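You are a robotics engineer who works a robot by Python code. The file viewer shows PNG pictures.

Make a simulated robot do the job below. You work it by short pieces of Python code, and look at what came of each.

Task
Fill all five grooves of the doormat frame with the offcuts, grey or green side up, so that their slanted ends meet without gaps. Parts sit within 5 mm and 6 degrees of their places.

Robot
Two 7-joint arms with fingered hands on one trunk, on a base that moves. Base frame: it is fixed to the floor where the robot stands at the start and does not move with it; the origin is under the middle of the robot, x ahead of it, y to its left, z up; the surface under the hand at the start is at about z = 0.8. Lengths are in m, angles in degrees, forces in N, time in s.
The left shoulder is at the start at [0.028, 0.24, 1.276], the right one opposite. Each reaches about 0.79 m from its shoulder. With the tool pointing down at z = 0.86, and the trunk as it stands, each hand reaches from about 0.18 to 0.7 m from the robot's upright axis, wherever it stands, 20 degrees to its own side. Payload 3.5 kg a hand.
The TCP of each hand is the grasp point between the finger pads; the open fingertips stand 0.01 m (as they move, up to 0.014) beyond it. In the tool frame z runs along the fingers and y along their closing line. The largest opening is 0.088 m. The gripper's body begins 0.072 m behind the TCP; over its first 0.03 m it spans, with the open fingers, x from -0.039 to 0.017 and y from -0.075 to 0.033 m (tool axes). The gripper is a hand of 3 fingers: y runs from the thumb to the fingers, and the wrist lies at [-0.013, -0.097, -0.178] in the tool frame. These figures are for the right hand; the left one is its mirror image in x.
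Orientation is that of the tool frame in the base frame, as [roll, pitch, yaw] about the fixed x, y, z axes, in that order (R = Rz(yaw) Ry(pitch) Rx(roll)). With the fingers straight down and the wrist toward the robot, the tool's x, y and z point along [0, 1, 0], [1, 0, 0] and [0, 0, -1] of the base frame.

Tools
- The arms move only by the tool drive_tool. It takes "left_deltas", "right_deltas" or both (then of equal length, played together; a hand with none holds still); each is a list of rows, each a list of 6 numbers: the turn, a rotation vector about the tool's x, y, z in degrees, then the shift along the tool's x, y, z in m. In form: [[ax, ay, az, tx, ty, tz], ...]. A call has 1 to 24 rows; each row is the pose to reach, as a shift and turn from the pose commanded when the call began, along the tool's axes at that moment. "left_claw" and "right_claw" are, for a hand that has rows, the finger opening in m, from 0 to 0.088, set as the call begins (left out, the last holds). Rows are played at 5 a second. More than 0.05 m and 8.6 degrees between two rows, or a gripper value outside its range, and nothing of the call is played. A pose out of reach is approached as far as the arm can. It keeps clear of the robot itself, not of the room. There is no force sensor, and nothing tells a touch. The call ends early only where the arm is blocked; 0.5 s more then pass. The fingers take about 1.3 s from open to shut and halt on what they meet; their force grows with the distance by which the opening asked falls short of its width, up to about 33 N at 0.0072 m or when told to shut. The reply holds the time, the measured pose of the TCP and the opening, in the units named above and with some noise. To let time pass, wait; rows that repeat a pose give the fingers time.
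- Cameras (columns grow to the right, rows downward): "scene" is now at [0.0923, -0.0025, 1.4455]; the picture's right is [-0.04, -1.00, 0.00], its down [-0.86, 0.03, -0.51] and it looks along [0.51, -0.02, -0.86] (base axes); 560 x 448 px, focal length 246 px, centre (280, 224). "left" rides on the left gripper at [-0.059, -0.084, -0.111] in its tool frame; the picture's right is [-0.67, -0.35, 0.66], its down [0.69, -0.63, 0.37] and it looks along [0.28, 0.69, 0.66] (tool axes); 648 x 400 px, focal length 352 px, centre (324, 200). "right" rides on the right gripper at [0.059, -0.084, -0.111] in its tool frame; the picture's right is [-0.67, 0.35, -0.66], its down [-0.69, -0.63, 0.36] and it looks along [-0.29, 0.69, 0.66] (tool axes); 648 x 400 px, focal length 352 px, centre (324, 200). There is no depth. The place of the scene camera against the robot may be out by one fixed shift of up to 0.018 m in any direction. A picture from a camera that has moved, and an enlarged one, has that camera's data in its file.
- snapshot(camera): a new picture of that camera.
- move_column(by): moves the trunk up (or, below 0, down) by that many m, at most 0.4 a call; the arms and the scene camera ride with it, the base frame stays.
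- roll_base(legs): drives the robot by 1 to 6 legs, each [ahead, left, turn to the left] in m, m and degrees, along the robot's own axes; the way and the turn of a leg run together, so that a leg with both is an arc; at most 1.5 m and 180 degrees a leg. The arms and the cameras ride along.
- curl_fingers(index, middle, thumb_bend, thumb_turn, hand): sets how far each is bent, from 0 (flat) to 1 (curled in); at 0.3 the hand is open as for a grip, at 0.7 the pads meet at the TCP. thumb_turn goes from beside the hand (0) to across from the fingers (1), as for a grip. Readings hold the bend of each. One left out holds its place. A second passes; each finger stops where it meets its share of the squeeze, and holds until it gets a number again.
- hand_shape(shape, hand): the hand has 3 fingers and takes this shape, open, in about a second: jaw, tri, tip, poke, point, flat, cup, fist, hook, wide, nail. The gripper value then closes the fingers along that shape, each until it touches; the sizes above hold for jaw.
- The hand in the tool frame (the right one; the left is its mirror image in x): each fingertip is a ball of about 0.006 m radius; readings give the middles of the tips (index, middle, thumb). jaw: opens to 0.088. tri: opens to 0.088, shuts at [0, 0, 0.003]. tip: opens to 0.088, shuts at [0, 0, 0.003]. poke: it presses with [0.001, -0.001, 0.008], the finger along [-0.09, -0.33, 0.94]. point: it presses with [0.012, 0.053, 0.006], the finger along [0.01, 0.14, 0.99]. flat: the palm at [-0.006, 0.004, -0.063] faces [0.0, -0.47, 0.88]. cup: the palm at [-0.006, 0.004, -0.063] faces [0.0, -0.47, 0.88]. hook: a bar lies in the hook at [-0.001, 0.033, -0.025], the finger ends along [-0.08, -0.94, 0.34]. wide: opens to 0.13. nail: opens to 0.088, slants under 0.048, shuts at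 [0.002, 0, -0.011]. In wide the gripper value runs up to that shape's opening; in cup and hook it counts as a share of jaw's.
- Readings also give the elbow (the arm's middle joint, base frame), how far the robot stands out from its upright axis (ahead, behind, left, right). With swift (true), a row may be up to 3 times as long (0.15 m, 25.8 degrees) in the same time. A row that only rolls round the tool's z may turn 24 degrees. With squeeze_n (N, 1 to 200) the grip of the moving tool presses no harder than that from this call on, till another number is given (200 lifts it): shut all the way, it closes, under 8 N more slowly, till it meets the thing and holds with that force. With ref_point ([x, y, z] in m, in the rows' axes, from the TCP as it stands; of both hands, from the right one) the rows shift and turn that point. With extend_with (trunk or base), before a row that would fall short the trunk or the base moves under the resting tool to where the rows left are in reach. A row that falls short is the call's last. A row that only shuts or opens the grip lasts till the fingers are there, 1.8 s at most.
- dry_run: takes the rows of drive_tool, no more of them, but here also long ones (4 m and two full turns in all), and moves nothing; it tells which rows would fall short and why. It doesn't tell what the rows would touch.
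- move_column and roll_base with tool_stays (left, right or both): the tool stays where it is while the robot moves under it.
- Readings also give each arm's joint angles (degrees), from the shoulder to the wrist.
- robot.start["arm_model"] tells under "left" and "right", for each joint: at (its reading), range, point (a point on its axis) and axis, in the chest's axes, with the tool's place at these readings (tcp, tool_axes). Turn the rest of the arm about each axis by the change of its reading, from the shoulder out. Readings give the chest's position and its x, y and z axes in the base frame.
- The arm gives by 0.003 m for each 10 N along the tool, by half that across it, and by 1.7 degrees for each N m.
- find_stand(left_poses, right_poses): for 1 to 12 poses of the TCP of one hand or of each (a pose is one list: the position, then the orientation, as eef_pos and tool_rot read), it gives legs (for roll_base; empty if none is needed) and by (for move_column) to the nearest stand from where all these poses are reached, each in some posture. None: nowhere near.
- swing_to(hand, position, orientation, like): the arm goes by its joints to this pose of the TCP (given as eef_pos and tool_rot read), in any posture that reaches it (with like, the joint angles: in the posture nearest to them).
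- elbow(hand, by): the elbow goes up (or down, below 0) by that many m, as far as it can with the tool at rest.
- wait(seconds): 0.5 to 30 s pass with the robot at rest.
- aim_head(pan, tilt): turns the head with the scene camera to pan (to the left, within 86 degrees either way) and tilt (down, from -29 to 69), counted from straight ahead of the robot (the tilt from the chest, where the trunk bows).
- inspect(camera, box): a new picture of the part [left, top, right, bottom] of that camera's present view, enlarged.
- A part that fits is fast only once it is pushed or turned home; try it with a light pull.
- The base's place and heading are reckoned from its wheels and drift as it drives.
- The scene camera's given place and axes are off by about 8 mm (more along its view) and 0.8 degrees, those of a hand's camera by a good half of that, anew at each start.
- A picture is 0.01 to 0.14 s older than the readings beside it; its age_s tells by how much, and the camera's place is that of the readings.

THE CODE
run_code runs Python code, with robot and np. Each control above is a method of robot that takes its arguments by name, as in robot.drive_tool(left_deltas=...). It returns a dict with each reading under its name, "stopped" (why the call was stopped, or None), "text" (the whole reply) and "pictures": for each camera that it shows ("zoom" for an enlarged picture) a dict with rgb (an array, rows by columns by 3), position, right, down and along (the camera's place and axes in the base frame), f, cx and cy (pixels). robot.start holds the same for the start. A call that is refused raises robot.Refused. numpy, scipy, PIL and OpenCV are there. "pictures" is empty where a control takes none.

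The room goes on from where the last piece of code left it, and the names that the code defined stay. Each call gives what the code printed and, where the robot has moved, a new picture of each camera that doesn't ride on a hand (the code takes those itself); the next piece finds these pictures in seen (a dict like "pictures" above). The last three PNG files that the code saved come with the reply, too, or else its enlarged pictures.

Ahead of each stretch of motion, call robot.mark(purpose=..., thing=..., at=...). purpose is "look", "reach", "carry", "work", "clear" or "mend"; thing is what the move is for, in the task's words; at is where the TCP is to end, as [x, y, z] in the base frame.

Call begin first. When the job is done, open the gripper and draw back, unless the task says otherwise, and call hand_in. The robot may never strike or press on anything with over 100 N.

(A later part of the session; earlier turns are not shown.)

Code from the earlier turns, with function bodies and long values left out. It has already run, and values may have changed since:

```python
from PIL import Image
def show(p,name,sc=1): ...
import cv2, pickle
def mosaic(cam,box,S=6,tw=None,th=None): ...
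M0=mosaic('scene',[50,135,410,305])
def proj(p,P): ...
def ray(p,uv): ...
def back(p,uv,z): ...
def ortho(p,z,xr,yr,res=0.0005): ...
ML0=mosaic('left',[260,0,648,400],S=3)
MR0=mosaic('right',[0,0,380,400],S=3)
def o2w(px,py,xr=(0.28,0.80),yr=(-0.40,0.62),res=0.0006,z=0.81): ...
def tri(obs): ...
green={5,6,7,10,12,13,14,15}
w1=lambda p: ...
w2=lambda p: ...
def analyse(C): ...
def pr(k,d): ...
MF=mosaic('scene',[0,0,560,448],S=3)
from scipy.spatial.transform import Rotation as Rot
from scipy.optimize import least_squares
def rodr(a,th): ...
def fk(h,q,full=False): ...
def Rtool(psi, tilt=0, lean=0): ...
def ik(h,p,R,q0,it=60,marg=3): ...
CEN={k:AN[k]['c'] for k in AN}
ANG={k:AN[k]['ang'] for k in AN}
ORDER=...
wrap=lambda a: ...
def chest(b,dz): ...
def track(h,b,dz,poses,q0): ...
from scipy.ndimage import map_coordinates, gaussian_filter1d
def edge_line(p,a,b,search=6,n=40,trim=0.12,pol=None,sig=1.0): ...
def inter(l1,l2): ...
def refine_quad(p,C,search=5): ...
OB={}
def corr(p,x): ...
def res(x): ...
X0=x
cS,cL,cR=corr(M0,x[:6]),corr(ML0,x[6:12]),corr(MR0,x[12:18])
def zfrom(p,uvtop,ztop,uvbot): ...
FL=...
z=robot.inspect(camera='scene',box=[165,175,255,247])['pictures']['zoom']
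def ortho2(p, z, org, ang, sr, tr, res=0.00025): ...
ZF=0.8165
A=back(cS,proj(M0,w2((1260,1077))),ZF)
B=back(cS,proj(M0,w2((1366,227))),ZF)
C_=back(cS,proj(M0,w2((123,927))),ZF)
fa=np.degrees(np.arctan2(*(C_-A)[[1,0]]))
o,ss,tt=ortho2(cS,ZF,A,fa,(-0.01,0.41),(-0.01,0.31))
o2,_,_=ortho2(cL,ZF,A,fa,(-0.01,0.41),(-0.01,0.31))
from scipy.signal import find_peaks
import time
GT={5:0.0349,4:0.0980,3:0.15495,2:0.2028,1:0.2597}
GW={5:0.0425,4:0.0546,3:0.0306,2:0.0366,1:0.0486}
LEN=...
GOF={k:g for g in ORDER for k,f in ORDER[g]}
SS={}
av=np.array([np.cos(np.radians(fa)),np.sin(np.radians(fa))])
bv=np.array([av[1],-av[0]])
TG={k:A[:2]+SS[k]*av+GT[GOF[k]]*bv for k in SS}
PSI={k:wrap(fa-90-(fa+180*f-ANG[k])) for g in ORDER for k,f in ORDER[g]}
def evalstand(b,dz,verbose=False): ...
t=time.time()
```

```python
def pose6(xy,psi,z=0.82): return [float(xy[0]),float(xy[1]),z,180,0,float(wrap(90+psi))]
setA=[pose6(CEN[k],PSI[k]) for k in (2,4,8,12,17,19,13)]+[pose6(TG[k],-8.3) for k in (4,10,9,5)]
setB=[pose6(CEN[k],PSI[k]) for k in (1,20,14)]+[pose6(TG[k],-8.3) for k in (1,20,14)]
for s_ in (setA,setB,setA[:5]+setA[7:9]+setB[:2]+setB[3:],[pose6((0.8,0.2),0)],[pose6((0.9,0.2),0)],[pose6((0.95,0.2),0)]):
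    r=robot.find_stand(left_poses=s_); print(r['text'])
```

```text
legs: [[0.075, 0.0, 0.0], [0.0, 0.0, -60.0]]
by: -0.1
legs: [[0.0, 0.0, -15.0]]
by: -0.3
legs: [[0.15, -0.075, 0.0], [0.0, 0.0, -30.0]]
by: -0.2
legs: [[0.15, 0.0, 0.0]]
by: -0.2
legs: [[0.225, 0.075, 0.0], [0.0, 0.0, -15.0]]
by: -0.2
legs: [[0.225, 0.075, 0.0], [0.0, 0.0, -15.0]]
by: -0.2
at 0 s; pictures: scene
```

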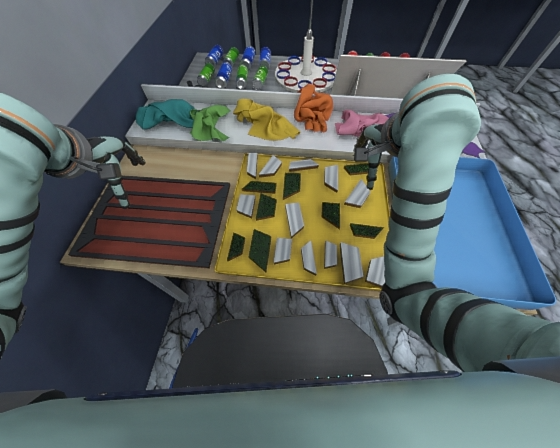

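```python
for xy in [(1.0,0.2),(1.05,0.2),(1.15,0.2),(0.9,-0.2),(0.95,-0.2),(1.0,-0.2),(1.1,-0.2)]:
    r=robot.find_stand(left_poses=[pose6(xy,0,1.0)]); print(xy,r['text'].replace('\n',' '))
print(robot.dry_run(left_deltas=[[0,0,0,-0.2,0.1,0.2]])['text'])
```

```text
(1.0, 0.2) legs: [[0.225, 0.075, 0.0], [0.0, 0.0, -15.0]] by: -0.2
(1.05, 0.2) legs: None by: None
(1.15, 0.2) legs: None by: None
(0.9, -0.2) legs: [[0.15, -0.225, 0.0], [0.0, 0.0, -30.0]] by: -0.2
(0.95, -0.2) legs: [[0.15, -0.225, 0.0], [0.0, 0.0, -30.0]] by: -0.2
(1.0, -0.2) legs: [[0.6, -0.9, 0.0], [0.0, 0.0, -15.0]] by: -0.1
(1.1, -0.2) legs: None by: None
every row is in reach
left fingertips at the last pose, as now bent (base frame): [[0.542, 0.046, 0.903], [0.543, 0.06, 0.902], [0.443, 0.051, 0.904]]
at 0 s; pictures: scene
```

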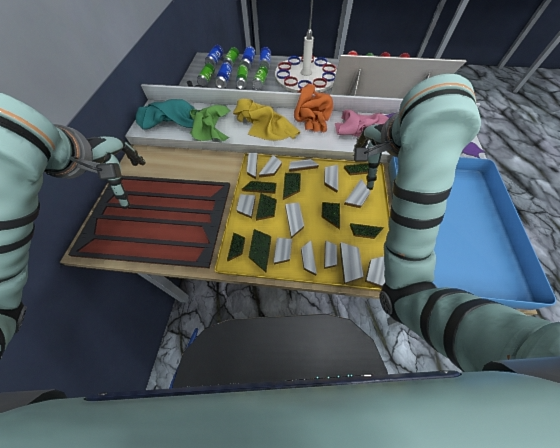

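```python
for dz in (0,-0.04):
  for hd in (-15,-25,-35):
    for sy in (0.0,0.03,0.06,0.09):
        Rb=Rot.from_euler('z',hd,degrees=True).as_matrix(); o_=Rb@[0.028,0.24,0]; by=sy-o_[1]; bx=0.292+0.146*by-0.13
        print(dz,hd,round(bx,3),round(by,3),evalstand((bx,by,hd),dz))
evalstand((0.135,-0.18,-25),-0.03,True)
```

```text
0 -15 0.129 -0.225 [('p1', 15), ('t20', 74), ('t4', 17), ('t14', 58)]
0 -15 0.134 -0.195 [('p1', 1), ('t20', 46), ('t14', 32)]
0 -15 0.138 -0.165 [('p12', 7), ('p17', 2), ('t20', 26), ('t14', 15)]
0 -15 0.142 -0.135 [('p4', 19), ('p12', 21), ('p17', 16), ('t20', 2)]
0 -25 0.132 -0.206 [('t20', 55), ('t4', 14), ('t14', 40)]
0 -25 0.136 -0.176 [('p17', 2), ('t20', 30), ('t14', 17)]
0 -25 0.141 -0.146 [('p12', 12), ('p17', 17), ('t20', 5)]
0 -25 0.145 -0.116 [('p12', 26), ('p17', 31)]
0 -35 0.136 -0.181 [('p17', 7), ('t20', 38), ('t4', 3), ('t14', 28)]
0 -35 0.14 -0.151 [('p12', 8), ('p17', 22), ('t20', 14), ('t14', 1)]
0 -35 0.144 -0.121 [('p12', 21), ('p17', 36)]
0 -35 0.149 -0.091 [('p12', 34), ('p17', 50)]
-0.04 -15 0.129 -0.225 [('t20', 57), ('t4', 1), ('t14', 40)]
-0.04 -15 0.134 -0.195 [('p12', 2), ('t20', 32), ('t14', 16)]
-0.04 -15 0.138 -0.165 [('p12', 16), ('p17', 8), ('t20', 9)]
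-0.04 -15 0.142 -0.135 [('p12', 30), ('p17', 22)]
-0.04 -25 0.132 -0.206 [('t20', 36), ('t14', 23)]
-0.04 -25 0.136 -0.176 [('p12', 8), ('p17', 8), ('t20', 13)]
-0.04 -25 0.141 -0.146 [('p12', 22), ('p17', 22)]
-0.04 -25 0.145 -0.116 [('p12', 35), ('p17', 36)]
-0.04 -35 0.136 -0.181 [('p12', 4), ('p17', 13), ('t20', 20), ('t14', 15)]
-0.04 -35 0.14 -0.151 [('p12', 18), ('p17', 27)]
-0.04 -35 0.144 -0.121 [('p12', 31), ('p17', 41)]
-0.04 -35 0.149 -0.091 [('p12', 43), ('p17', 55)]
p 1 [  20.   40.   13.   55.  104. -108.  -60.] 0.1 [0.444 0.152 1.039]
p 2 [ 25. -15.  39.  89. -27. -92.  83.] 0.2 [ 0.346 -0.089  0.98 ]
p 3 [ 14.  -8.  18.  94.   1. -80.  40.] 0.0 [ 0.32  -0.044  0.958]
p 4 [  36.  -20.   18.   64.  -13. -128.  150.] 0.0 [ 0.361 -0.143  1.015]
p 5 [ 28. -19.   6.  72. -20. -78.  63.] 0.0 [ 0.336 -0.127  0.996]
p 8 [  20.  -20.  -14.   76.   -4. -129.  140.] 0.0 [ 0.301 -0.119  0.984]
p 12 [   4.  -20.  -13.   95.    9. -153.  169.] 3.1 [ 0.243 -0.085  0.965]
p 13 [-25. -20. -34. 112. -24. -77.  51.] 0.0 [ 0.119 -0.041  0.982]
p 16 [ -37.  -20.  -18.  128.  -19. -120.  134.] 0.0 [ 0.077 -0.02   1.002]
p 17 [ -33.  -20.  -28.  120.   -4. -145.  169.] 4.7 [ 0.092 -0.03   0.995]
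p 19 [ -35.  -14.  -19.  128.   48. -102.  -40.] 0.1 [0.087 0.009 0.991]
p 20 [ -21.  -13.  -30.  116.   52. -112.  -36.] 0.0 [ 0.144 -0.011  0.965]
p 14 [ -39.   26.   24.  117.  110. -107.  -59.] 0.0 [0.143 0.224 1.035]
t 20 [  3.  54.  64.  25.  77. -73. -54.] 20.4 [0.381 0.258 1.09 ]
t 4 [-29.  40.  69.  46. 105. -84. -57.] 0.2 [0.218 0.276 1.067]
t 14 [  2.  63.  68.   5.  82. -71. -70.] 6.7 [0.385 0.28  1.133]
t 2 [-44.  -2.  52. 117.  82. -74. -27.] 0.0 [0.059 0.11  1.02 ]
at 0 s; pictures: none, as the robot has not moved
```

```python
cF=corr(MF,X0[:6])
st=lambda P:(np.round((P[:2]-A[:2])@av,4),np.round((P[:2]-A[:2])@bv,4))
for uv in [(440,1170),(490,1010),(540,850)]: print('wall',st(back(cF,np.array(uv,float),0.0)))
print('table corner',st(back(cF,np.array((181,787.)),0.807)),st(back(cF,np.array((1610,932.)),0.807)))
print('shelf',st(back(cF,np.array((377,407.)),0.85)),st(back(cF,np.array((390,433.)),0.807)))
for z in (0.85,0.87,0.89,0.91): print(z,st(back(cF,np.array((1482,482.)),z)),st(back(cF,np.array((1664,915.)),z)),st(back(cF,np.array((1180,470.)),z)))
print('floor',st(back(cF,np.array((1442,515.)),0.81)),st(back(cF,np.array((1598,885.)),0.81)))
for z in (0.85,0.87,0.89): print('shelf edge',z,st(back(cF,np.array((700,427.)),z)),st(back(cF,np.array((700,452.)),0.807)))
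for i in range(3):
    r=robot.snapshot(camera='left'); print({k:v for k,v in r.items() if k not in('pictures',)}, r['pictures']['left']['position'])
```

```text
wall (np.float64(0.4359), np.float64(-0.3663))
wall (np.float64(0.4345), np.float64(-0.1258))
wall (np.float64(0.4328), np.float64(0.1687))
table corner (np.float64(0.4226), np.float64(-0.0201)) (np.float64(-0.8385), np.float64(-0.034))
shelf (np.float64(0.4112), np.float64(0.4543)) (np.float64(0.4198), np.float64(0.4571))
0.85 (np.float64(-0.8637), np.float64(0.4395)) (np.float64(-0.8443), np.float64(-0.0292)) (np.float64(-0.5358), np.float64(0.4297))
0.87 (np.float64(-0.8422), np.float64(0.4175)) (np.float64(-0.8235), np.float64(-0.0356)) (np.float64(-0.5253), np.float64(0.4081))
0.89 (np.float64(-0.8207), np.float64(0.3955)) (np.float64(-0.8026), np.float64(-0.0419)) (np.float64(-0.5147), np.float64(0.3864))
0.91 (np.float64(-0.7992), np.float64(0.3735)) (np.float64(-0.7817), np.float64(-0.0483)) (np.float64(-0.5041), np.float64(0.3647))
floor (np.float64(-0.8438), np.float64(0.4262)) (np.float64(-0.8421), np.float64(0.0045))
shelf edge 0.85 (np.float64(0.0149), np.float64(0.4529)) (np.float64(0.0232), np.float64(0.4572))
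shelf edge 0.87 (np.float64(0.0071), np.float64(0.4304)) (np.float64(0.0232), np.float64(0.4572))
shelf edge 0.89 (np.float64(-0.0007), np.float64(0.408)) (np.float64(0.0232), np.float64(0.4572))
{'stopped': None, 'text': 'taken', 'taken': ''} [0.3104 0.1937 1.2154]
{'stopped': None, 'text': 'taken', 'taken': ''} [0.3104 0.1937 1.2154]
{'stopped': None, 'text': 'taken', 'taken': ''} [0.3104 0.1937 1.2154]
at 0 s; pictures: none, as the robot has not moved
```

```python
RD=dict(robot.start)
def leg_to(b):
    x,y,h=RD['robot x, y, heading']; th=np.radians(b[2]-h); d=Rot.from_euler('z',-h,degrees=True).as_matrix()[:2,:2]@np.array([b[0]-x,b[1]-y])
    V=np.eye(2) if abs(th)<1e-6 else np.array([[np.sin(th),-(1-np.cos(th))],[1-np.cos(th),np.sin(th)]])/th
    v=np.linalg.solve(V,d); return [float(v[0]),float(v[1]),float(b[2]-h)]
B_=(0.145,-0.115,-22)
print(evalstand(B_,0),leg_to(B_))
robot.mark(purpose='reach',thing='offcuts on the tray',at=[0.40,0.11,0.86])
RD=robot.roll_base(legs=[leg_to(B_)]); print(RD['text'])
RD=robot.aim_head(pan=42,tilt=60); print(RD['text'])
```

```text
[('p12', 27), ('p17', 30)] [0.16319729095439442, -0.09021347364628347, -22.2]
time_s: 5.6
left_eef_pos: [0.5332, 0.0875, 1.1027]
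left_tool_rot: [-179.9, 0.1, 76.8]
left_opening: 0.0876
left_shape: jaw
left_bend: [0.3, 0.3, 0.3, 0.97]
left_fingertips: [[-0.0051, 0.0488, 0.002], [0.0086, 0.0503, 0.0035], [0.0001, -0.0501, 0.0014]]
left_joint angles: [25.9, 41.2, -4.6, 137.1, 96.4, -145.7, 97.9]
left_elbow: [0.3541, 0.3081, 1.082]
right_eef_pos: [0.4647, -0.3463, 1.0768]
right_tool_rot: [-179.9, 0.1, 76.8]
right_opening: 0.0878
right_shape: jaw
right_bend: [0.3, 0.3, 0.3, 0.97]
right_fingertips: [[0.0057, 0.0484, 0.0015], [-0.0092, 0.0502, 0.0034], [-0.0003, -0.0502, 0.0012]]
right_joint angles: [27.3, 0.2, 0.3, 129.4, 66.8, -159.8, 75.8]
right_elbow: [0.2149, -0.3265, 1.0157]
trunk travel left (down, up): [-0.35, 0.105]
robot x, y, heading: [0.0908, -0.0663, -13.3]
stands out: [0.491, 0.255, 0.498, 0.3]
chest position: [0.0742, -0.0612, 1.2757]
chest axes: [[0.9727, -0.2296, -0.0325], [0.2297, 0.9733, -0.0006], [0.0318, -0.0068, 0.9995]]
head pan, tilt: [-2.3, 57.2]
stopped in leg 1: the robot was blocked (the scanner: something stands in the base's way); the commanded pose is now the measured one
time_s: 7.1
left_eef_pos: [0.5333, 0.0875, 1.1027]
left_tool_rot: [-179.9, 0.1, 76.8]
left_opening: 0.0876
left_shape: jaw
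left_bend: [0.3, 0.3, 0.3, 0.97]
left_fingertips: [[-0.0051, 0.0488, 0.002], [0.0086, 0.0503, 0.0035], [0.0001, -0.0501, 0.0014]]
left_joint angles: [25.9, 41.2, -4.6, 137.1, 96.4, -145.7, 97.9]
left_elbow: [0.3541, 0.3081, 1.082]
right_eef_pos: [0.4648, -0.3463, 1.0768]
right_tool_rot: [-179.9, 0.1, 76.8]
right_opening: 0.0878
right_shape: jaw
right_bend: [0.3, 0.3, 0.3, 0.97]
right_fingertips: [[0.0057, 0.0484, 0.0015], [-0.0092, 0.0502, 0.0034], [-0.0003, -0.0502, 0.0012]]
right_joint angles: [27.3, 0.2, 0.3, 129.4, 66.8, -159.8, 75.8]
right_elbow: [0.2149, -0.3265, 1.0157]
trunk travel left (down, up): [-0.35, 0.105]
robot x, y, heading: [0.0908, -0.0663, -13.3]
stands out: [0.491, 0.255, 0.498, 0.3]
chest position: [0.0742, -0.0612, 1.2757]
chest axes: [[0.9727, -0.2296, -0.0325], [0.2297, 0.9733, -0.0007], [0.0318, -0.0068, 0.9995]]
head pan, tilt: [42.0, 60.1]
at 7 s; pictures: scene
```

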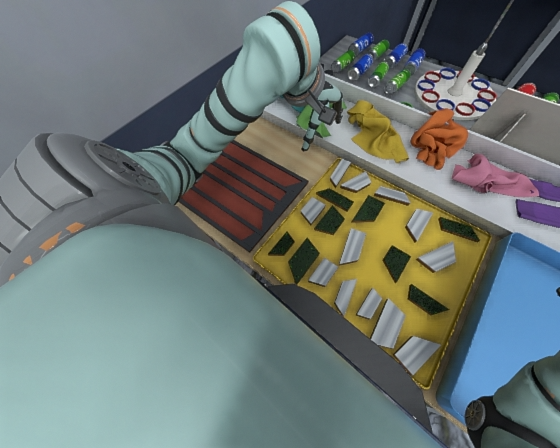

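```python
MF1=mosaic('scene',[0,0,560,448],S=3); show(MF1,'a.png')
L=robot.snapshot(camera='left')['pictures']['left'];R=robot.snapshot(camera='right')['pictures']['right']
Image.fromarray(np.vstack([L['rgb'],R['rgb']]).astype('uint8')).save('h.png')
im=MF['rgb'][780:1200,380:1300]; Image.fromarray((255*(im/255.)**0.7).astype('uint8')).resize((1840,840)).save('b.png')
print({k:v for k,v in MF1.items() if k!='rgb'})
```

```text
{'position': array([ 0.1696, -0.028 ,  1.4422]), 'right': array([ 0.4797, -0.8772, -0.0212]), 'down': array([-0.7759, -0.4127, -0.4771]), 'along': array([ 0.4098,  0.2454, -0.8786]), 'f': 738.5999999999999, 'cx': 840.0, 'cy': 672.0, 'age_s': 0.045}
at 7 s; pictures: a.png, h.png, b.png
```

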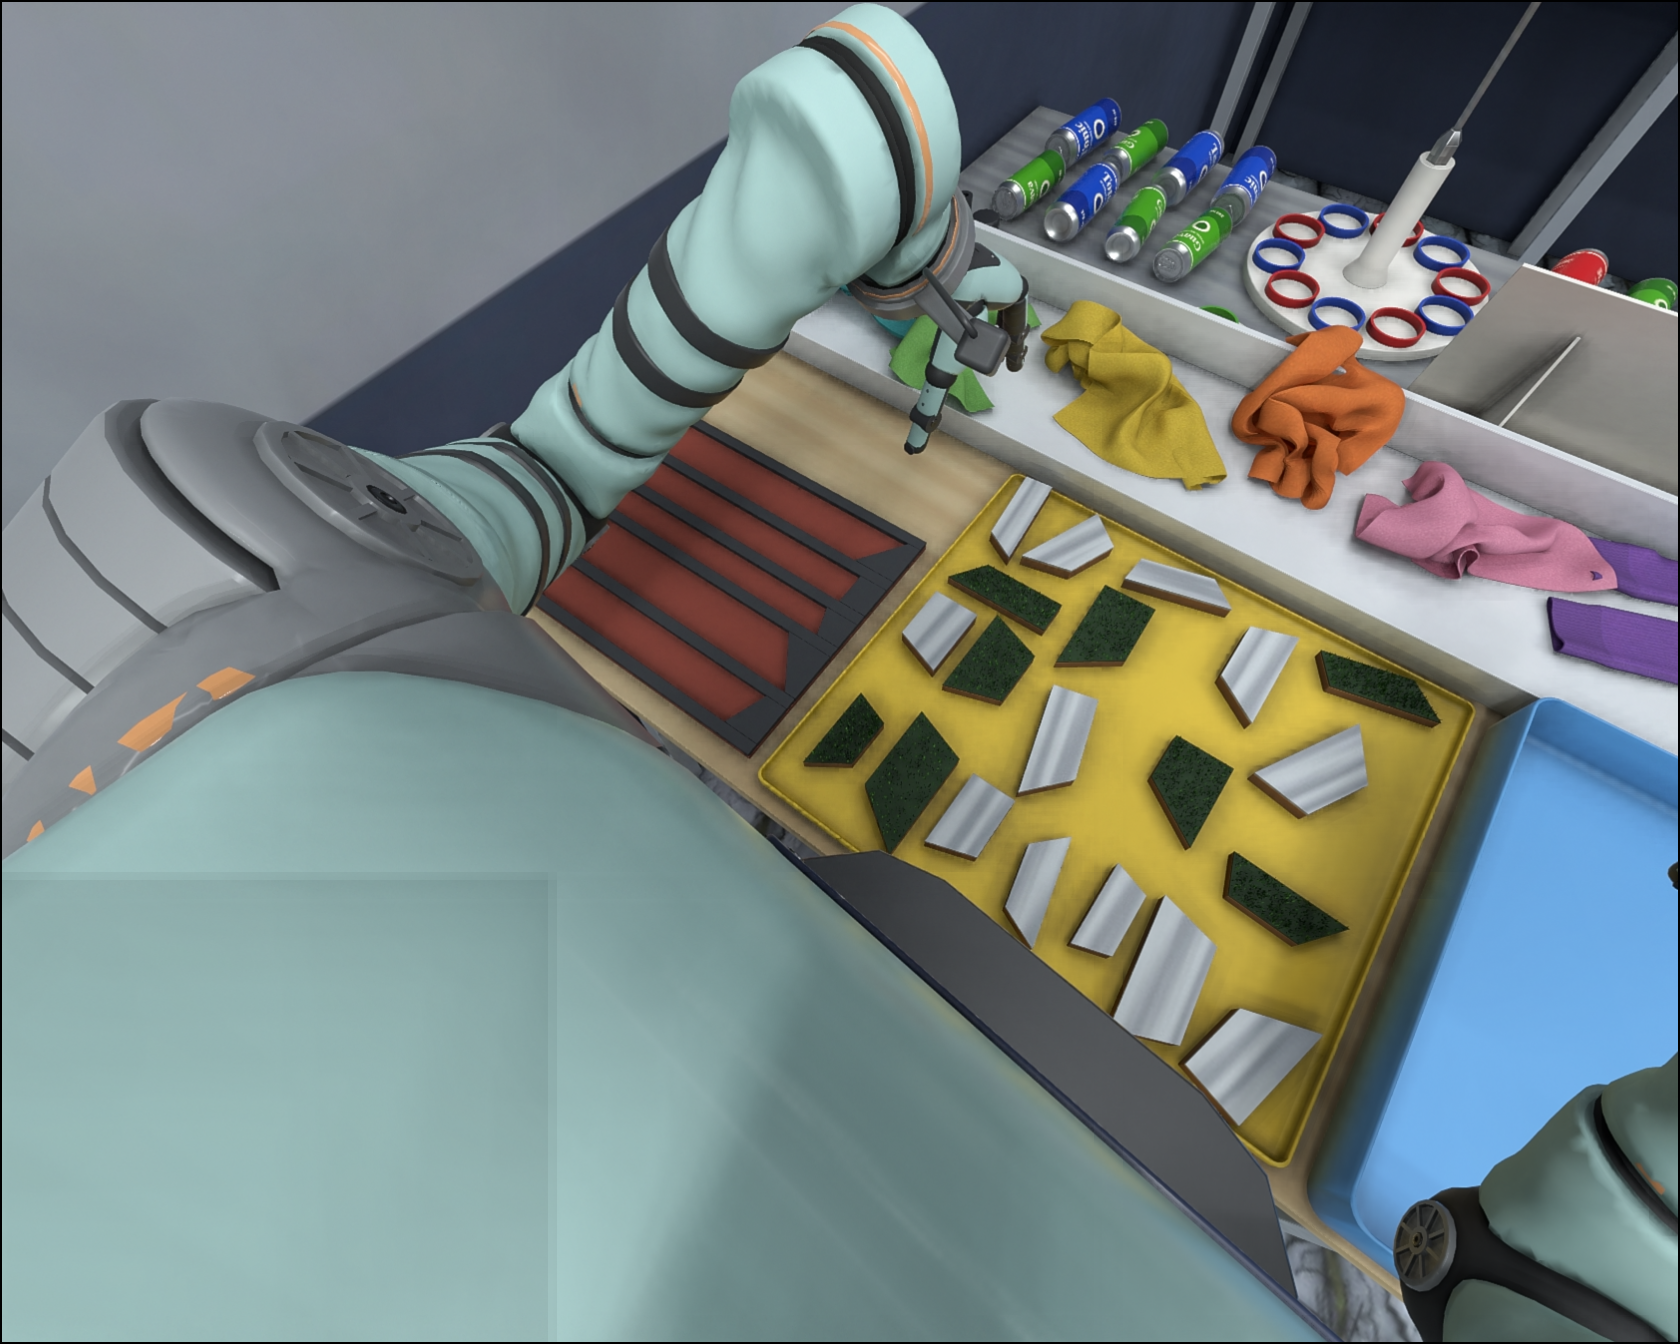

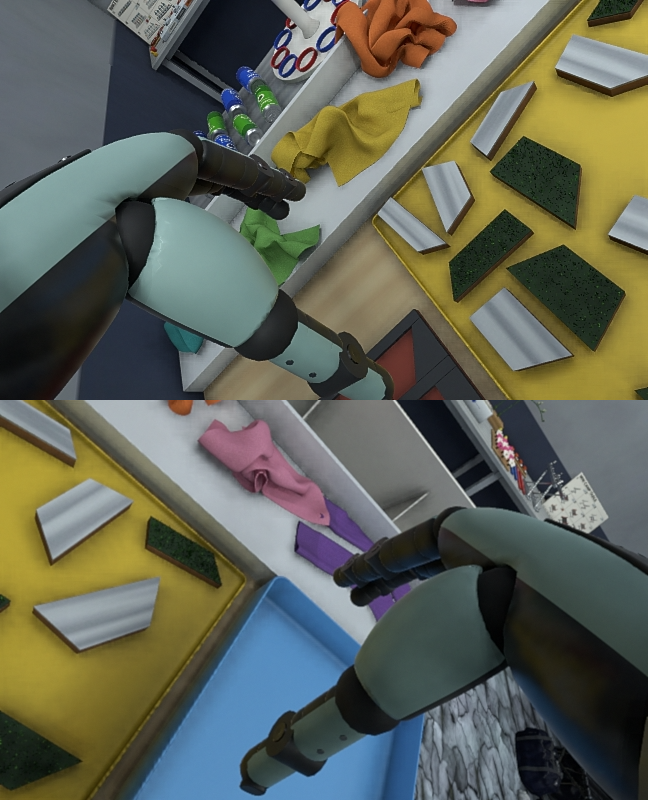

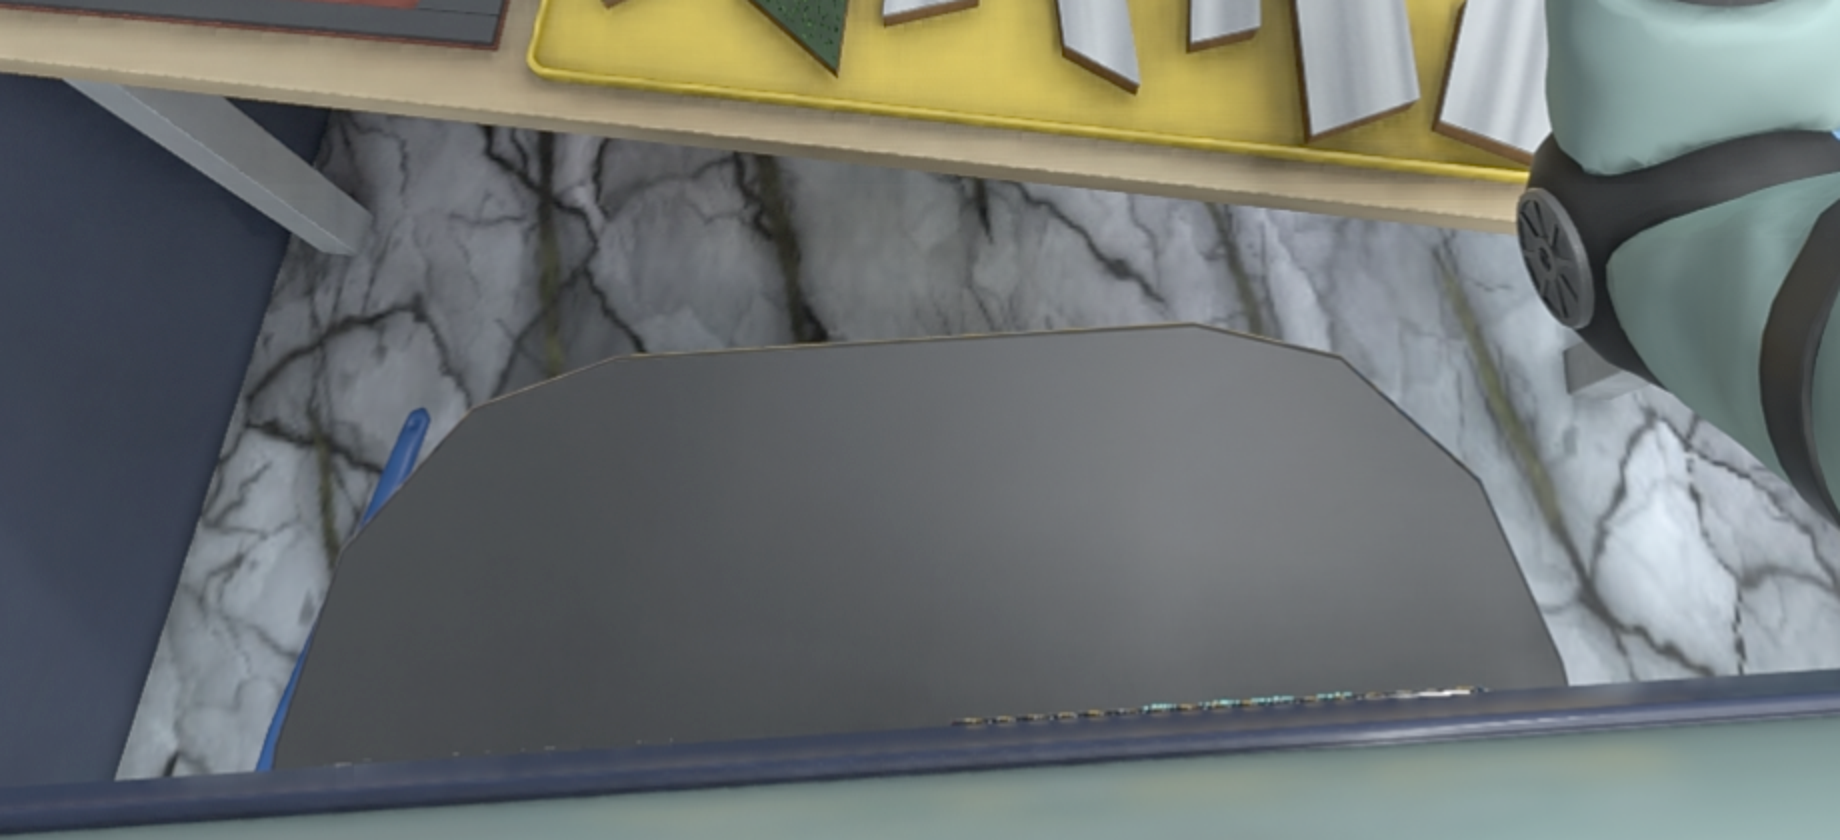

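```python
def inbase(p,b):
    Rb=Rot.from_euler('z',-b[2],degrees=True).as_matrix(); q=dict(p); q['position']=Rb@(p['position']-[b[0],b[1],0])
    for k in('right','down','along'): q[k]=Rb@p[k]
    return q
pa=inbase(corr(MF,X0[:6]),robot.start['robot x, y, heading']); pb=inbase(corr(MF1,X0[:6]),RD['robot x, y, heading'])
for a_,b_ in [((690,958),(945,880)),((615,985),(880,851)),((975,942),(1190,1085)),((1052,958),(1268,1178))]:
    print(tri([(pa,np.array(a_,float)),(pb,np.array(b_,float))]))
bnow=tuple(RD['robot x, y, heading'])
for dz in (0.05,0,-0.05,-0.1): print(dz,evalstand(bnow,dz))
for b in [(0.07,-0.2,-15),(0.07,-0.2,-25),(0.07,-0.2,-35),(0.06,-0.25,-25),(0.08,-0.13,-25),(0.08,-0.13,-35),(0.09,-0.066,-40),(0.09,-0.066,-60)]:
    for dz in (0,-0.05,-0.1): print(b,dz,evalstand(b,dz))
```

```text
(array([0.16760166, 0.08312128, 1.00108361]), [array([-1.2, -2.7]), array([-0.6,  2.8])])
(array([0.15363929, 0.12167656, 1.0119008 ]), [array([-1. , -2.4]), array([-0.6,  2.3])])
(array([ 0.17371369, -0.08674703,  0.96922911]), [array([-2.5, -4.1]), array([-0.3,  5.5])])
(array([ 0.15490995, -0.12254804,  1.00758589]), [array([-1.8, -2.8]), array([-0.1,  4. ])])
0.05 [('p1', 45), ('p2', 25), ('p3', 9), ('p4', 133), ('p5', 154), ('p8', 62), ('p12', 34), ('p17', 43), ('t20', 24)]
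0 [('p1', 22), ('p4', 104), ('p5', 118), ('p8', 44), ('p12', 39), ('p17', 49)]
-0.05 [('p1', 5), ('p4', 78), ('p5', 66), ('p8', 29), ('p12', 49), ('p16', 1), ('p17', 58)]
-0.1 [('p4', 61), ('p5', 41), ('p8', 16), ('p12', 73), ('p16', 20), ('p17', 76)]
(0.07, -0.2, -15) 0 [('p1', 52), ('p4', 20), ('t20', 84), ('t4', 12), ('t14', 68)]
(0.07, -0.2, -15) -0.05 [('p1', 33), ('t20', 68), ('t14', 46)]
(0.07, -0.2, -15) -0.1 [('p1', 19), ('p12', 8), ('p17', 17), ('t20', 49), ('t14', 31)]
(0.07, -0.2, -25) 0 [('p1', 27), ('t20', 79), ('t4', 16), ('t14', 63)]
(0.07, -0.2, -25) -0.05 [('p1', 7), ('t20', 60), ('t14', 40)]
(0.07, -0.2, -25) -0.1 [('p12', 7), ('p17', 18), ('t20', 43), ('t14', 25)]
(0.07, -0.2, -35) 0 [('p1', 15), ('t20', 80), ('t4', 29), ('t14', 68)]
(0.07, -0.2, -35) -0.05 [('p17', 4), ('t20', 59), ('t4', 12), ('t14', 45)]
(0.07, -0.2, -35) -0.1 [('p12', 5), ('p16', 3), ('p17', 19), ('p19', 5), ('t20', 41), ('t14', 27)]
(0.06, -0.25, -25) 0 [('p1', 51), ('t20', 115), ('t4', 54), ('t14', 97)]
(0.06, -0.25, -25) -0.05 [('p1', 32), ('t20', 95), ('t4', 39), ('t14', 81)]
(0.06, -0.25, -25) -0.1 [('p1', 17), ('p17', 3), ('t20', 85), ('t4', 22), ('t14', 63)]
(0.08, -0.13, -25) 0 [('p1', 5), ('p4', 16), ('p12', 2), ('p17', 21), ('t20', 27), ('t14', 6)]
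(0.08, -0.13, -25) -0.05 [('p12', 14), ('p17', 32), ('t20', 4)]
(0.08, -0.13, -25) -0.1 [('p12', 29), ('p17', 46)]
(0.08, -0.13, -35) 0 [('p17', 25), ('t20', 26), ('t14', 13)]
(0.08, -0.13, -35) -0.05 [('p12', 8), ('p17', 35), ('t20', 3)]
(0.08, -0.13, -35) -0.1 [('p12', 26), ('p13', 181), ('p16', 159), ('p17', 178)]
(0.09, -0.066, -40) 0 [('p12', 19), ('p17', 57)]
(0.09, -0.066, -40) -0.05 [('p12', 32), ('p16', 7), ('p17', 66)]
(0.09, -0.066, -40) -0.1 [('p12', 47), ('p16', 175), ('p17', 86)]
(0.09, -0.066, -60) 0 [('p12', 9), ('p16', 8), ('p17', 68), ('t20', 1), ('t2', 24)]
(0.09, -0.066, -60) -0.05 [('p12', 22), ('p16', 18), ('p17', 78), ('t2', 38)]
(0.09, -0.066, -60) -0.1 [('p12', 39), ('p16', 38), ('p17', 102), ('p19', 9), ('t2', 44)]
at 7 s; pictures: none, as the robot has not moved
```

```python
def meas(rd=None):
    rd=rd or RD; return np.array(rd['left_eef_pos'],float),Rot.from_euler('xyz',rd['left_tool_rot'],degrees=True).as_matrix()
CMD=list(meas())
def psi_of(R): return np.degrees(np.arctan2(R[1,1],R[0,1]))
def rows_for(poses,base=None):
    p0,R0=base or CMD
    return [[float(v) for v in np.r_[np.degrees(Rot.from_matrix(R0.T@R).as_rotvec()),R0.T@(p-p0)]] for p,R in poses]
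def dry(p,psi,tilt=0):
    ps0=psi_of(CMD[1]); p=np.array(p,float)
    poses=[(CMD[0]+(p-CMD[0])*t,Rtool(ps0+(psi-ps0)*t,tilt*t)) for t in np.linspace(0,1,9)[1:]]
    return robot.dry_run(left_deltas=rows_for(poses))['text'].split('\nleft fingertips')[0]
for k in (14,10,1,20,4,5,9,15,3,2,16): print('p',k,dry(np.r_[CEN[k],0.82],PSI[k] if abs(PSI[k])<150 else wrap(PSI[k]+180)))
for k in (14,10,1,20,4): print('t',k,dry(np.r_[TG[k],0.82],-8.3))
```

```text
p 14 every row is in reach
p 10 every row is in reach
p 1 left hand would fall short: row 8 (row 8: the arm is stretched; short by 0.019 m and 4.0 degrees; the last pose is in reach with the trunk moved by -0.15 m; with extend_with the robot looks for a place from which the rows are in reach)
p 20 every row is in reach
p 4 left hand would fall short: row 7, 8 (row 7: the arm is stretched; short by 0.019 m and 4.0 degrees; the last pose is in reach with the trunk moved by -0.25 m; with extend_with the robot looks for a place from which the rows are in reach)
p 5 left hand would fall short: row 7, 8 (row 7: the arm is stretched; short by 0.006 m and 0.0 degrees; the last pose is in reach with the trunk moved by -0.2 m; with extend_with the robot looks for a place from which the rows are in reach)
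p 9 every row is in reach
p 15 every row is in reach
p 3 every row is in reach
p 2 every row is in reach
p 16 left hand would fall short: row 3, 4, 5, 6, 7, 8 (row 3: joint 7 at its end (1 is at the shoulder); short by 0.008 m and 2.0 degrees; the last pose is in reach with the trunk moved by 0.05 m; with extend_with the robot looks for a place from which the rows are in reach)
t 14 every row is in reach
t 10 every row is in reach
t 1 every row is in reach
t 20 every row is in reach
t 4 every row is in reach
at 7 s; pictures: scene
```

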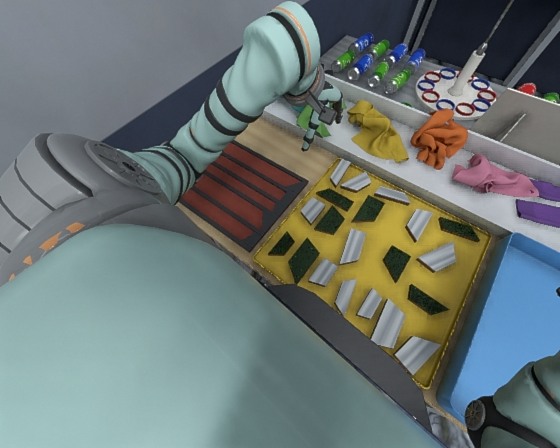

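```python
SL={1:(.7,0),17:(.7,-.7),18:(-.35,.35),3:(-.7,.35),14:(-.7,.35),6:(0,.7),13:(.7,-.35),5:(-.7,-.35),16:(-.35,0),2:(-.7,.35),11:(-.7,0),4:(.7,-.35),9:(.35,0),8:(-.35,.7),19:(-.35,.35),20:(0,-.7),15:(.7,.35),10:(-.35,.35),12:(.7,0),7:(-.7,0)}
FLIP={k:f for g in ORDER for k,f in ORDER[g]}
TH=lambda k:(0.0103 if k in green else 0.015)
def poly(k):
    # local outline, counter-clockwise, x = direction that is to point to the groove's left end
    w=GW[GOF[k]]; L=LEN[k]/1000-0.0012; sm,sp=SL[k][::-1] if FLIP[k] else SL[k]
    return np.array([[-L/2-sm*w/2,-w/2],[L/2-sp*w/2,-w/2],[L/2+sp*w/2,w/2],[-L/2+sm*w/2,w/2]])
def R2(a): a=np.radians(a); return np.array([[np.cos(a),-np.sin(a)],[np.sin(a),np.cos(a)]])
def pw(k,pose,z): return np.c_[poly(k)@R2(pose[2]).T+pose[:2],np.full(4,z)]
POSE0={k:np.r_[CEN[k],wrap(ANG[k]+180*FLIP[k])] for k in SL}
F_GREY=np.array([0,0,1.]); F_GREEN=np.array([-1.,1,0])*2
def find_edge(p,P0,P1,inside,feat,search_mm,n=36,trim=0.1,mask=None):
    if min((P0-p['position'])@p['along'],(P1-p['position'])@p['along'])<0.03: return None
    a,b=proj(p,P0),proj(p,P1); d=b-a; L=np.linalg.norm(d)
    if L<12: return None
    nn=np.array([-d[1],d[0]])/L; mid=(P0+P1)/2
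    v=proj(p,mid+inside*0.001)-proj(p,mid); ppm=v@nn
    l=edge_line2(p,a,b,max(2,round(abs(ppm)*search_mm)),n,trim,feat*np.sign(ppm),mask)
    if l: l['ppm']=abs(ppm)
    return l
def edge_line2(p,a,b,search,n,trim,pol,mask=None):
    if '_f' not in p: p['_f']=p['rgb'].astype('f4')
    im=p['_f']; d=b-a; L=np.linalg.norm(d); d=d/L; nn=np.array([-d[1],d[0]])
    ts=np.linspace(trim,1-trim,n)*L; off=np.arange(-search-4,search+4.01,0.5); H,W=im.shape[:2]
    C=a+ts[:,None]*d; ok=np.ones(n,bool)
    for o in (-min(search,6)-3,0,min(search,6)+3):
        Q=C+o*nn; k_=(Q[:,0]>3)&(Q[:,0]<W-3)&(Q[:,1]>3)&(Q[:,1]<H-3); ok&=k_
        if mask is not None: ok&=~mask[np.clip(Q[:,1].astype(int),0,H-1),np.clip(Q[:,0].astype(int),0,W-1)]
    if ok.sum()<7: return None
    ts=ts[ok]; prof=0
    for sh in (-1,0,1):
        Pp=a+(ts[:,None,None]+sh*min(1.5,L/n/3))*d+off[None,:,None]*nn
        prof=prof+cv2.remap(im,(Pp[...,0]-.5).astype('f4'),(Pp[...,1]-.5).astype('f4'),cv2.INTER_LINEAR,borderMode=cv2.BORDER_REPLICATE)@pol/3
    G=np.maximum(gaussian_filter1d(prof,2,axis=1,order=1),0)*2
    u=(ts-ts[0])/(ts[-1]-ts[0]); os_=np.arange(-search,search+.01,0.5)
    O0,O1=np.meshgrid(os_,os_,indexing='ij'); idx=np.rint((O0[...,None]*(1-u)+O1[...,None]*u-off[0])/0.5).astype(int)
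    sc=np.sqrt(G)[np.arange(len(ts)),idx].sum(-1)*(abs(O0-O1)<=2+0.08*(ts[-1]-ts[0])); i,j=np.unravel_index(sc.argmax(),sc.shape); pred=os_[i]*(1-u)+os_[j]*u
    xs=[];ys=[];gs=[]
    for k in range(len(ts)):
        c=int(round((pred[k]-off[0])/.5)); lo=max(c-4,1);hi=min(c+5,len(off)-1); m=lo+G[k,lo:hi].argmax()
        if G[k,m]>=G[k,m-1] and G[k,m]>=G[k,m+1] and G[k,m]>1.0:
            den=G[k,m-1]-2*G[k,m]+G[k,m+1]; xs.append(ts[k]); gs.append(G[k,m]); ys.append(off[m]+(0.25*(G[k,m-1]-G[k,m+1])/den if den<0 else 0))
    if len(xs)<6: return None
    xs=np.array(xs);ys=np.array(ys);gs=np.array(gs); w0=np.minimum(gs/np.percentile(gs,70),1); w=w0
    for _ in range(8):
        cf=np.polyfit(xs,ys,1,w=w); r=ys-np.polyval(cf,xs); s=max(1.48*np.median(abs(r)),0.12); w=w0/np.sqrt(1+(r/s/1.5)**4)
    inl=(abs(r)<2.5*s)&(w0>0.35)
    if inl.sum()<6: return None
    t0,t1=xs[inl].min(),xs[inl].max()
    return dict(a=a+t0*d+np.polyval(cf,t0)*nn,b=a+t1*d+np.polyval(cf,t1)*nn,s=s,frac=inl.sum()/len(ts),n=int(inl.sum()),G=np.median(gs[inl]))
def piece_edges(p,k,V,search,mask=None):
    out=[]; nz=np.cross(V[1]-V[0],V[3]-V[0]); nz/=np.linalg.norm(nz)
    for i in range(4):
        P0,P1=V[i],V[(i+1)%4]; e=(P1-P0)/np.linalg.norm(P1-P0)
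        l=find_edge(p,P0,P1,np.cross(nz,e),F_GREEN if k in green else F_GREY,search,mask=mask)
        if l and l['frac']>0.55 and l['s']<1.2 and l['G']>(3 if k in green else 7): l['i']=i; out.append(l)
    return out
def edge_res(p,l,P0,P1):
    a,b=proj(p,P0),proj(p,P1); d=(b-a)/np.linalg.norm(b-a); nn=np.array([-d[1],d[0]])
    return np.array([(l['a']-a)@nn,(l['b']-a)@nn])/l['ppm']
def fit_piece(p,k,pose,z,searches=(5,2,1),mask=None,sig=(0.004,0.004,3)):
    pose0=np.array(pose,float); pose=pose0.copy(); ls=[]
    for se in searches:
        ls=piece_edges(p,k,pw(k,pose,z),se,mask)
        if not ls: return pose,[],np.nan
        def f(x):
            V=pw(k,x,z); return np.r_[np.concatenate([edge_res(p,l,V[l['i']],V[(l['i']+1)%4]) for l in ls])/0.2,(x-pose0)/sig]
        s=least_squares(f,pose,loss='soft_l1',x_scale=[1e-3,1e-3,1]); pose=s.x
    return pose,ls,np.sqrt(np.mean(s.fun[:-3]**2))*0.2
def draw(p,segs=(),ls=(),name='a.png',box=None,sc=1,gam=0.8):
    im=(255*(p['rgb']/255.)**gam).astype('uint8')
    if box is None: box=(0,0,im.shape[1],im.shape[0])
    im=np.ascontiguousarray(im[box[1]:box[3],box[0]:box[2]])
    if sc!=1: im=cv2.resize(im,None,fx=sc,fy=sc,interpolation=cv2.INTER_AREA if sc<1 else cv2.INTER_CUBIC)
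    T=lambda u:tuple(int(v) for v in np.clip(np.rint(((np.array(u)-box[:2])*sc-.5)*16),-1e6,1e6))
    for P0,P1 in segs:
        if min((P0-p['position'])@p['along'],(P1-p['position'])@p['along'])>0.02: cv2.line(im,T(proj(p,P0)),T(proj(p,P1)),(0,255,255),1,cv2.LINE_AA,4)
    for l in ls:
        for u in (l['a'],l['b']): cv2.circle(im,T(u),48,(255,0,255),1,cv2.LINE_AA,4)
    if name: Image.fromarray(im).save(name)
    return im
loop=lambda V:[(V[i],V[(i+1)%len(V)]) for i in range(len(V))]
ZT=0.8096
M1=mosaic('scene',[160,130,510,400]); ML1=mosaic('left',[300,0,648,400],S=3); MR1=mosaic('right',[0,0,300,400],S=3)
c1=corr(M1,X0[:6])
print('20',back(corr(MF1,X0[:6]),np.array([(1186,1059),(1238,1010),(1321,1034),(1238,1124.)]),ZT+.015))
d=analyse(back(corr(MF1,X0[:6]),np.array([(1186,1059),(1238,1010),(1321,1034),(1238,1124.)]),ZT+.015)); pr(20,d)
draw(c1,sum([loop(pw(k,POSE0[k],ZT+TH(k))) for k in POSE0],[]),sc=0.8)
```

```text
20 [[ 0.2812997  -0.23241853  0.8246    ]
 [ 0.33187982 -0.25765945  0.8246    ]
 [ 0.34406953 -0.31545209  0.8246    ]
 [ 0.25813129 -0.27589594  0.8246    ]]
20 c [ 0.3038 -0.2704] ang -25.4 w 48.1 L 75.6 sl 2.7 -36.7 par -1.8
at 7 s; pictures: a.png
```

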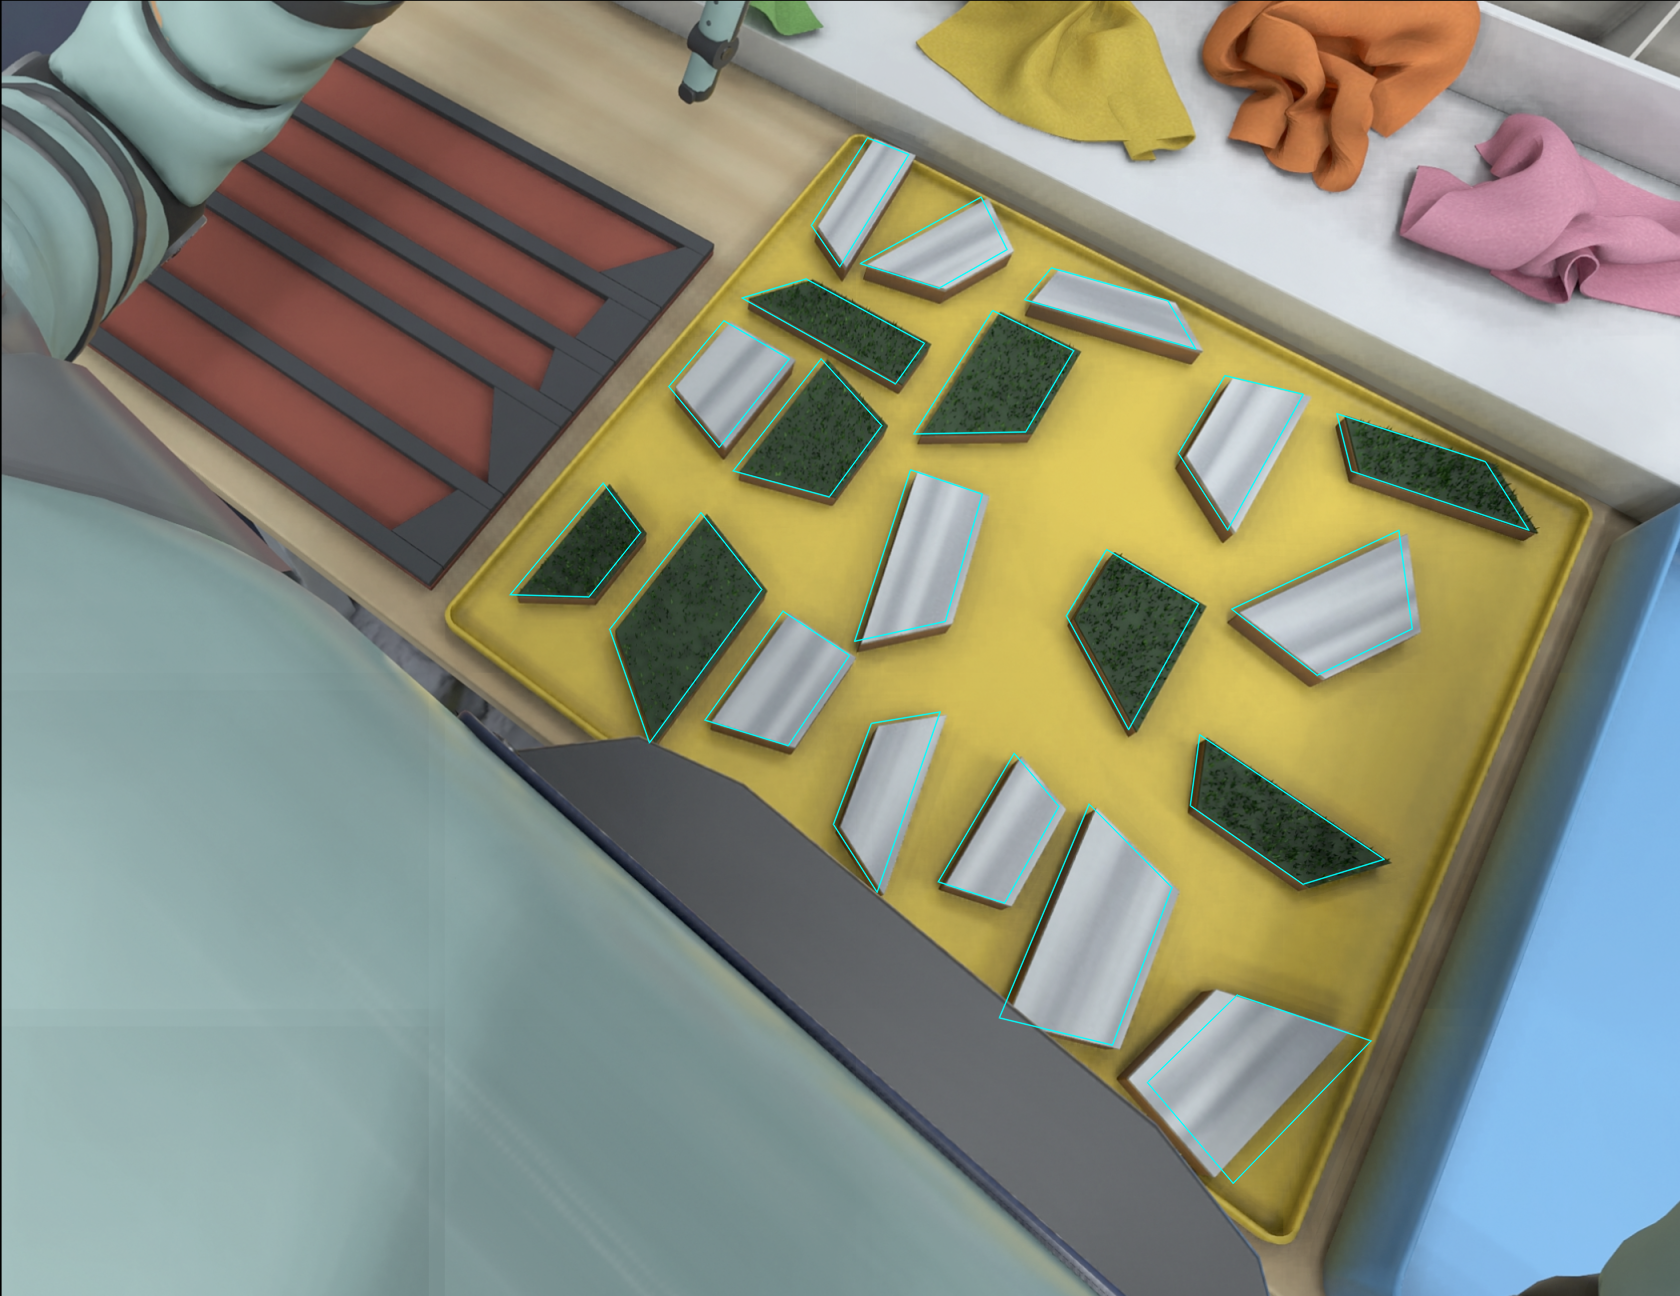

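```python
POSE0[20]=np.array([0.3035,-0.272,-25.4])
GE={1:(.7,-.7),2:(0,.35),3:(-.35,0),4:(-.7,-.35),5:(.35,.7)}; S_R,S_L=0.0335,0.3732; GD=0.0058
def gpoly(g):
    w=GW[g]+0.0017; a,b=GE[g]
    return np.array([[S_R-a*w/2,-w/2],[S_L-b*w/2,-w/2],[S_L+b*w/2,w/2],[S_R+a*w/2,w/2]])+[0,-GT[g]]
FOUT=np.array([[0.002,-0.2974],[0.4045,-0.2974],[0.4045,0],[0.002,0]])
FP=np.r_[A[:2],fa]; F_RED=np.array([1.,0,-1]); F_DARK=np.array([-1.,-1,-1])*0.7; F_OUT=np.array([-1.,0,0])
def fw(L,FP,z): L=np.atleast_2d(L); return np.c_[L@R2(FP[2]).T+FP[:2],np.full(len(L),z)]
def frame_edges(p,FP,zf,search,mask=None,seg=0.06,filled=(),maxd=9):
    out=[]
    for g in [1,2,3,4,5,0]:
        Q=gpoly(g) if g else FOUT
        for i in range(4):
            q0,q1=Q[i],Q[(i+1)%4]; Ln=np.linalg.norm(q1-q0); e=(q1-q0)/Ln; ins=np.r_[R2(FP[2])@[-e[1],e[0]],0]; ns=max(1,int(round(Ln/seg)))
            for j in range(ns):
                a,b=q0+(q1-q0)*j/ns,q0+(q1-q0)*(j+1)/ns
                if any(GOF[k]==g and min(a[0],b[0])<SS[k]+LEN[k]/2000+.008 and max(a[0],b[0])>SS[k]-LEN[k]/2000-.008 for k in filled): continue
                W=fw([a,b],FP,zf); v=p['position']-W.mean(0); side=(v@ins)/v[2]
                if np.linalg.norm(v)>maxd: continue
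                if g==0: c=[('t',F_OUT,8)] if side>0.02 else []
                elif side<-0.03: c=[('t',F_RED,5)]
                elif side>0.15: c=[('f',F_RED,4),('t',F_DARK,3)]
                else: c=[]
                for lev,feat,gm in c:
                    W=fw([a,b],FP,zf-(GD if lev=='f' else 0))
                    l=find_edge(p,W[0],W[1],ins,feat,search,n=24,trim=0.04 if ns>1 else 0.12,mask=mask)
                    if l and l['frac']>0.7 and l['s']<0.6 and l['G']>gm and l['n']>=10: l.update(q0=a,q1=b,lev=lev,g=g,i=i); out.append(l)
    return out
def fit_frame(p,FP0,zf,searches=(3,1.2),mask=None,filled=(),sig=(0.003,0.003,0.5),maxd=9):
    FP0=np.array(FP0); x=FP0.copy()
    for se in searches:
        ls=frame_edges(p,x,zf,se,mask,filled=filled,maxd=maxd)
        if not ls: return x,[],np.nan
        def f(x): return np.r_[np.concatenate([edge_res(p,l,*fw([l['q0'],l['q1']],x,zf-(GD if l['lev']=='f' else 0))) for l in ls])/0.2,(x-FP0)/sig]
        s=least_squares(f,x,loss='cauchy',x_scale=[1e-3,1e-3,.3]); x=s.x
    r=s.fun[:-3].reshape(-1,2)*0.2; keep=abs(r).max(1)<0.8
    return x,[l for l,k in zip(ls,keep) if k],np.sqrt(np.mean(r[keep]**2))
def fsegs(FP,zf): return sum([loop(fw(gpoly(g),FP,zf)) for g in GT],[])+loop(fw(FOUT,FP,zf))
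PICS=[]
def add_pic(p,cam,stand,e,FPg,poses,zt,zf,mask=None,searches=(4,1.5),filled=(),frame=True):
    c=corr(p,e); E=[]; allls=[]
    for k,ps in poses.items():
        x,ls,rms=fit_piece(c,k,ps,zt+TH(k),searches,mask)
        if len(ls)>=3 and rms<0.6:
            for l in ls: E.append(dict(l,obj=k,q0=poly(k)[l['i']],q1=poly(k)[(l['i']+1)%4],lev='G' if k in green else 'g'))
    if frame:
        x,ls,rms=fit_frame(c,FPg,zf,searches,mask,filled)
        if len(ls)>=4: E+=[dict(l,obj=0) for l in ls]
    q={k:v for k,v in p.items() if k not in('rgb','_f')}; PICS.append(dict(p=q,cam=cam,stand=stand,E=E)); return c,E
ims=[]
for p,cam,st_,e in [(M0,0,0,X0[:6]),(ML0,1,0,X0[6:12]),(MR0,2,0,X0[12:18]),(M1,0,1,X0[:6]),(ML1,1,1,X0[6:12]),(MR1,2,1,X0[12:18])]:
    c,E=add_pic(p,cam,st_,e,FP,POSE0,ZT,ZF,searches=(5,3,1.5) if st_ else (2,1)); print(cam,st_,len(E),sorted({l['obj'] for l in E}))
    ims.append(draw(c,[],E,None,sc=600/p['rgb'].shape[0]))
Wm=max(sum(i.shape[1] for i in ims[:3]),sum(i.shape[1] for i in ims[3:]))
row=lambda L:np.pad(np.hstack(L),((0,0),(0,Wm-sum(i.shape[1] for i in L)),(0,0)))
Image.fromarray(np.vstack([row(ims[:3]),row(ims[3:])])).save('a.png')
```

```text
0 0 181 [0, 1, 2, 3, 4, 5, 6, 7, 8, 9, 10, 11, 12, 13, 14, 15, 16, 17, 18, 19, 20]
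1 0 97 [0, 1, 2, 6, 7, 9, 10]
2 0 48 [1, 2, 3, 4, 5, 6, 7, 8, 10, 11, 12, 13, 18]
0 1 161 [0, 1, 2, 3, 4, 5, 6, 7, 8, 9, 10, 11, 12, 13, 14, 15, 16, 17, 18, 19, 20]
1 1 37 [0, 1, 2, 3, 4, 6, 7, 9, 10]
2 1 15 [3, 4, 5, 8]
at 7 s; pictures: none, as the robot has not moved
```

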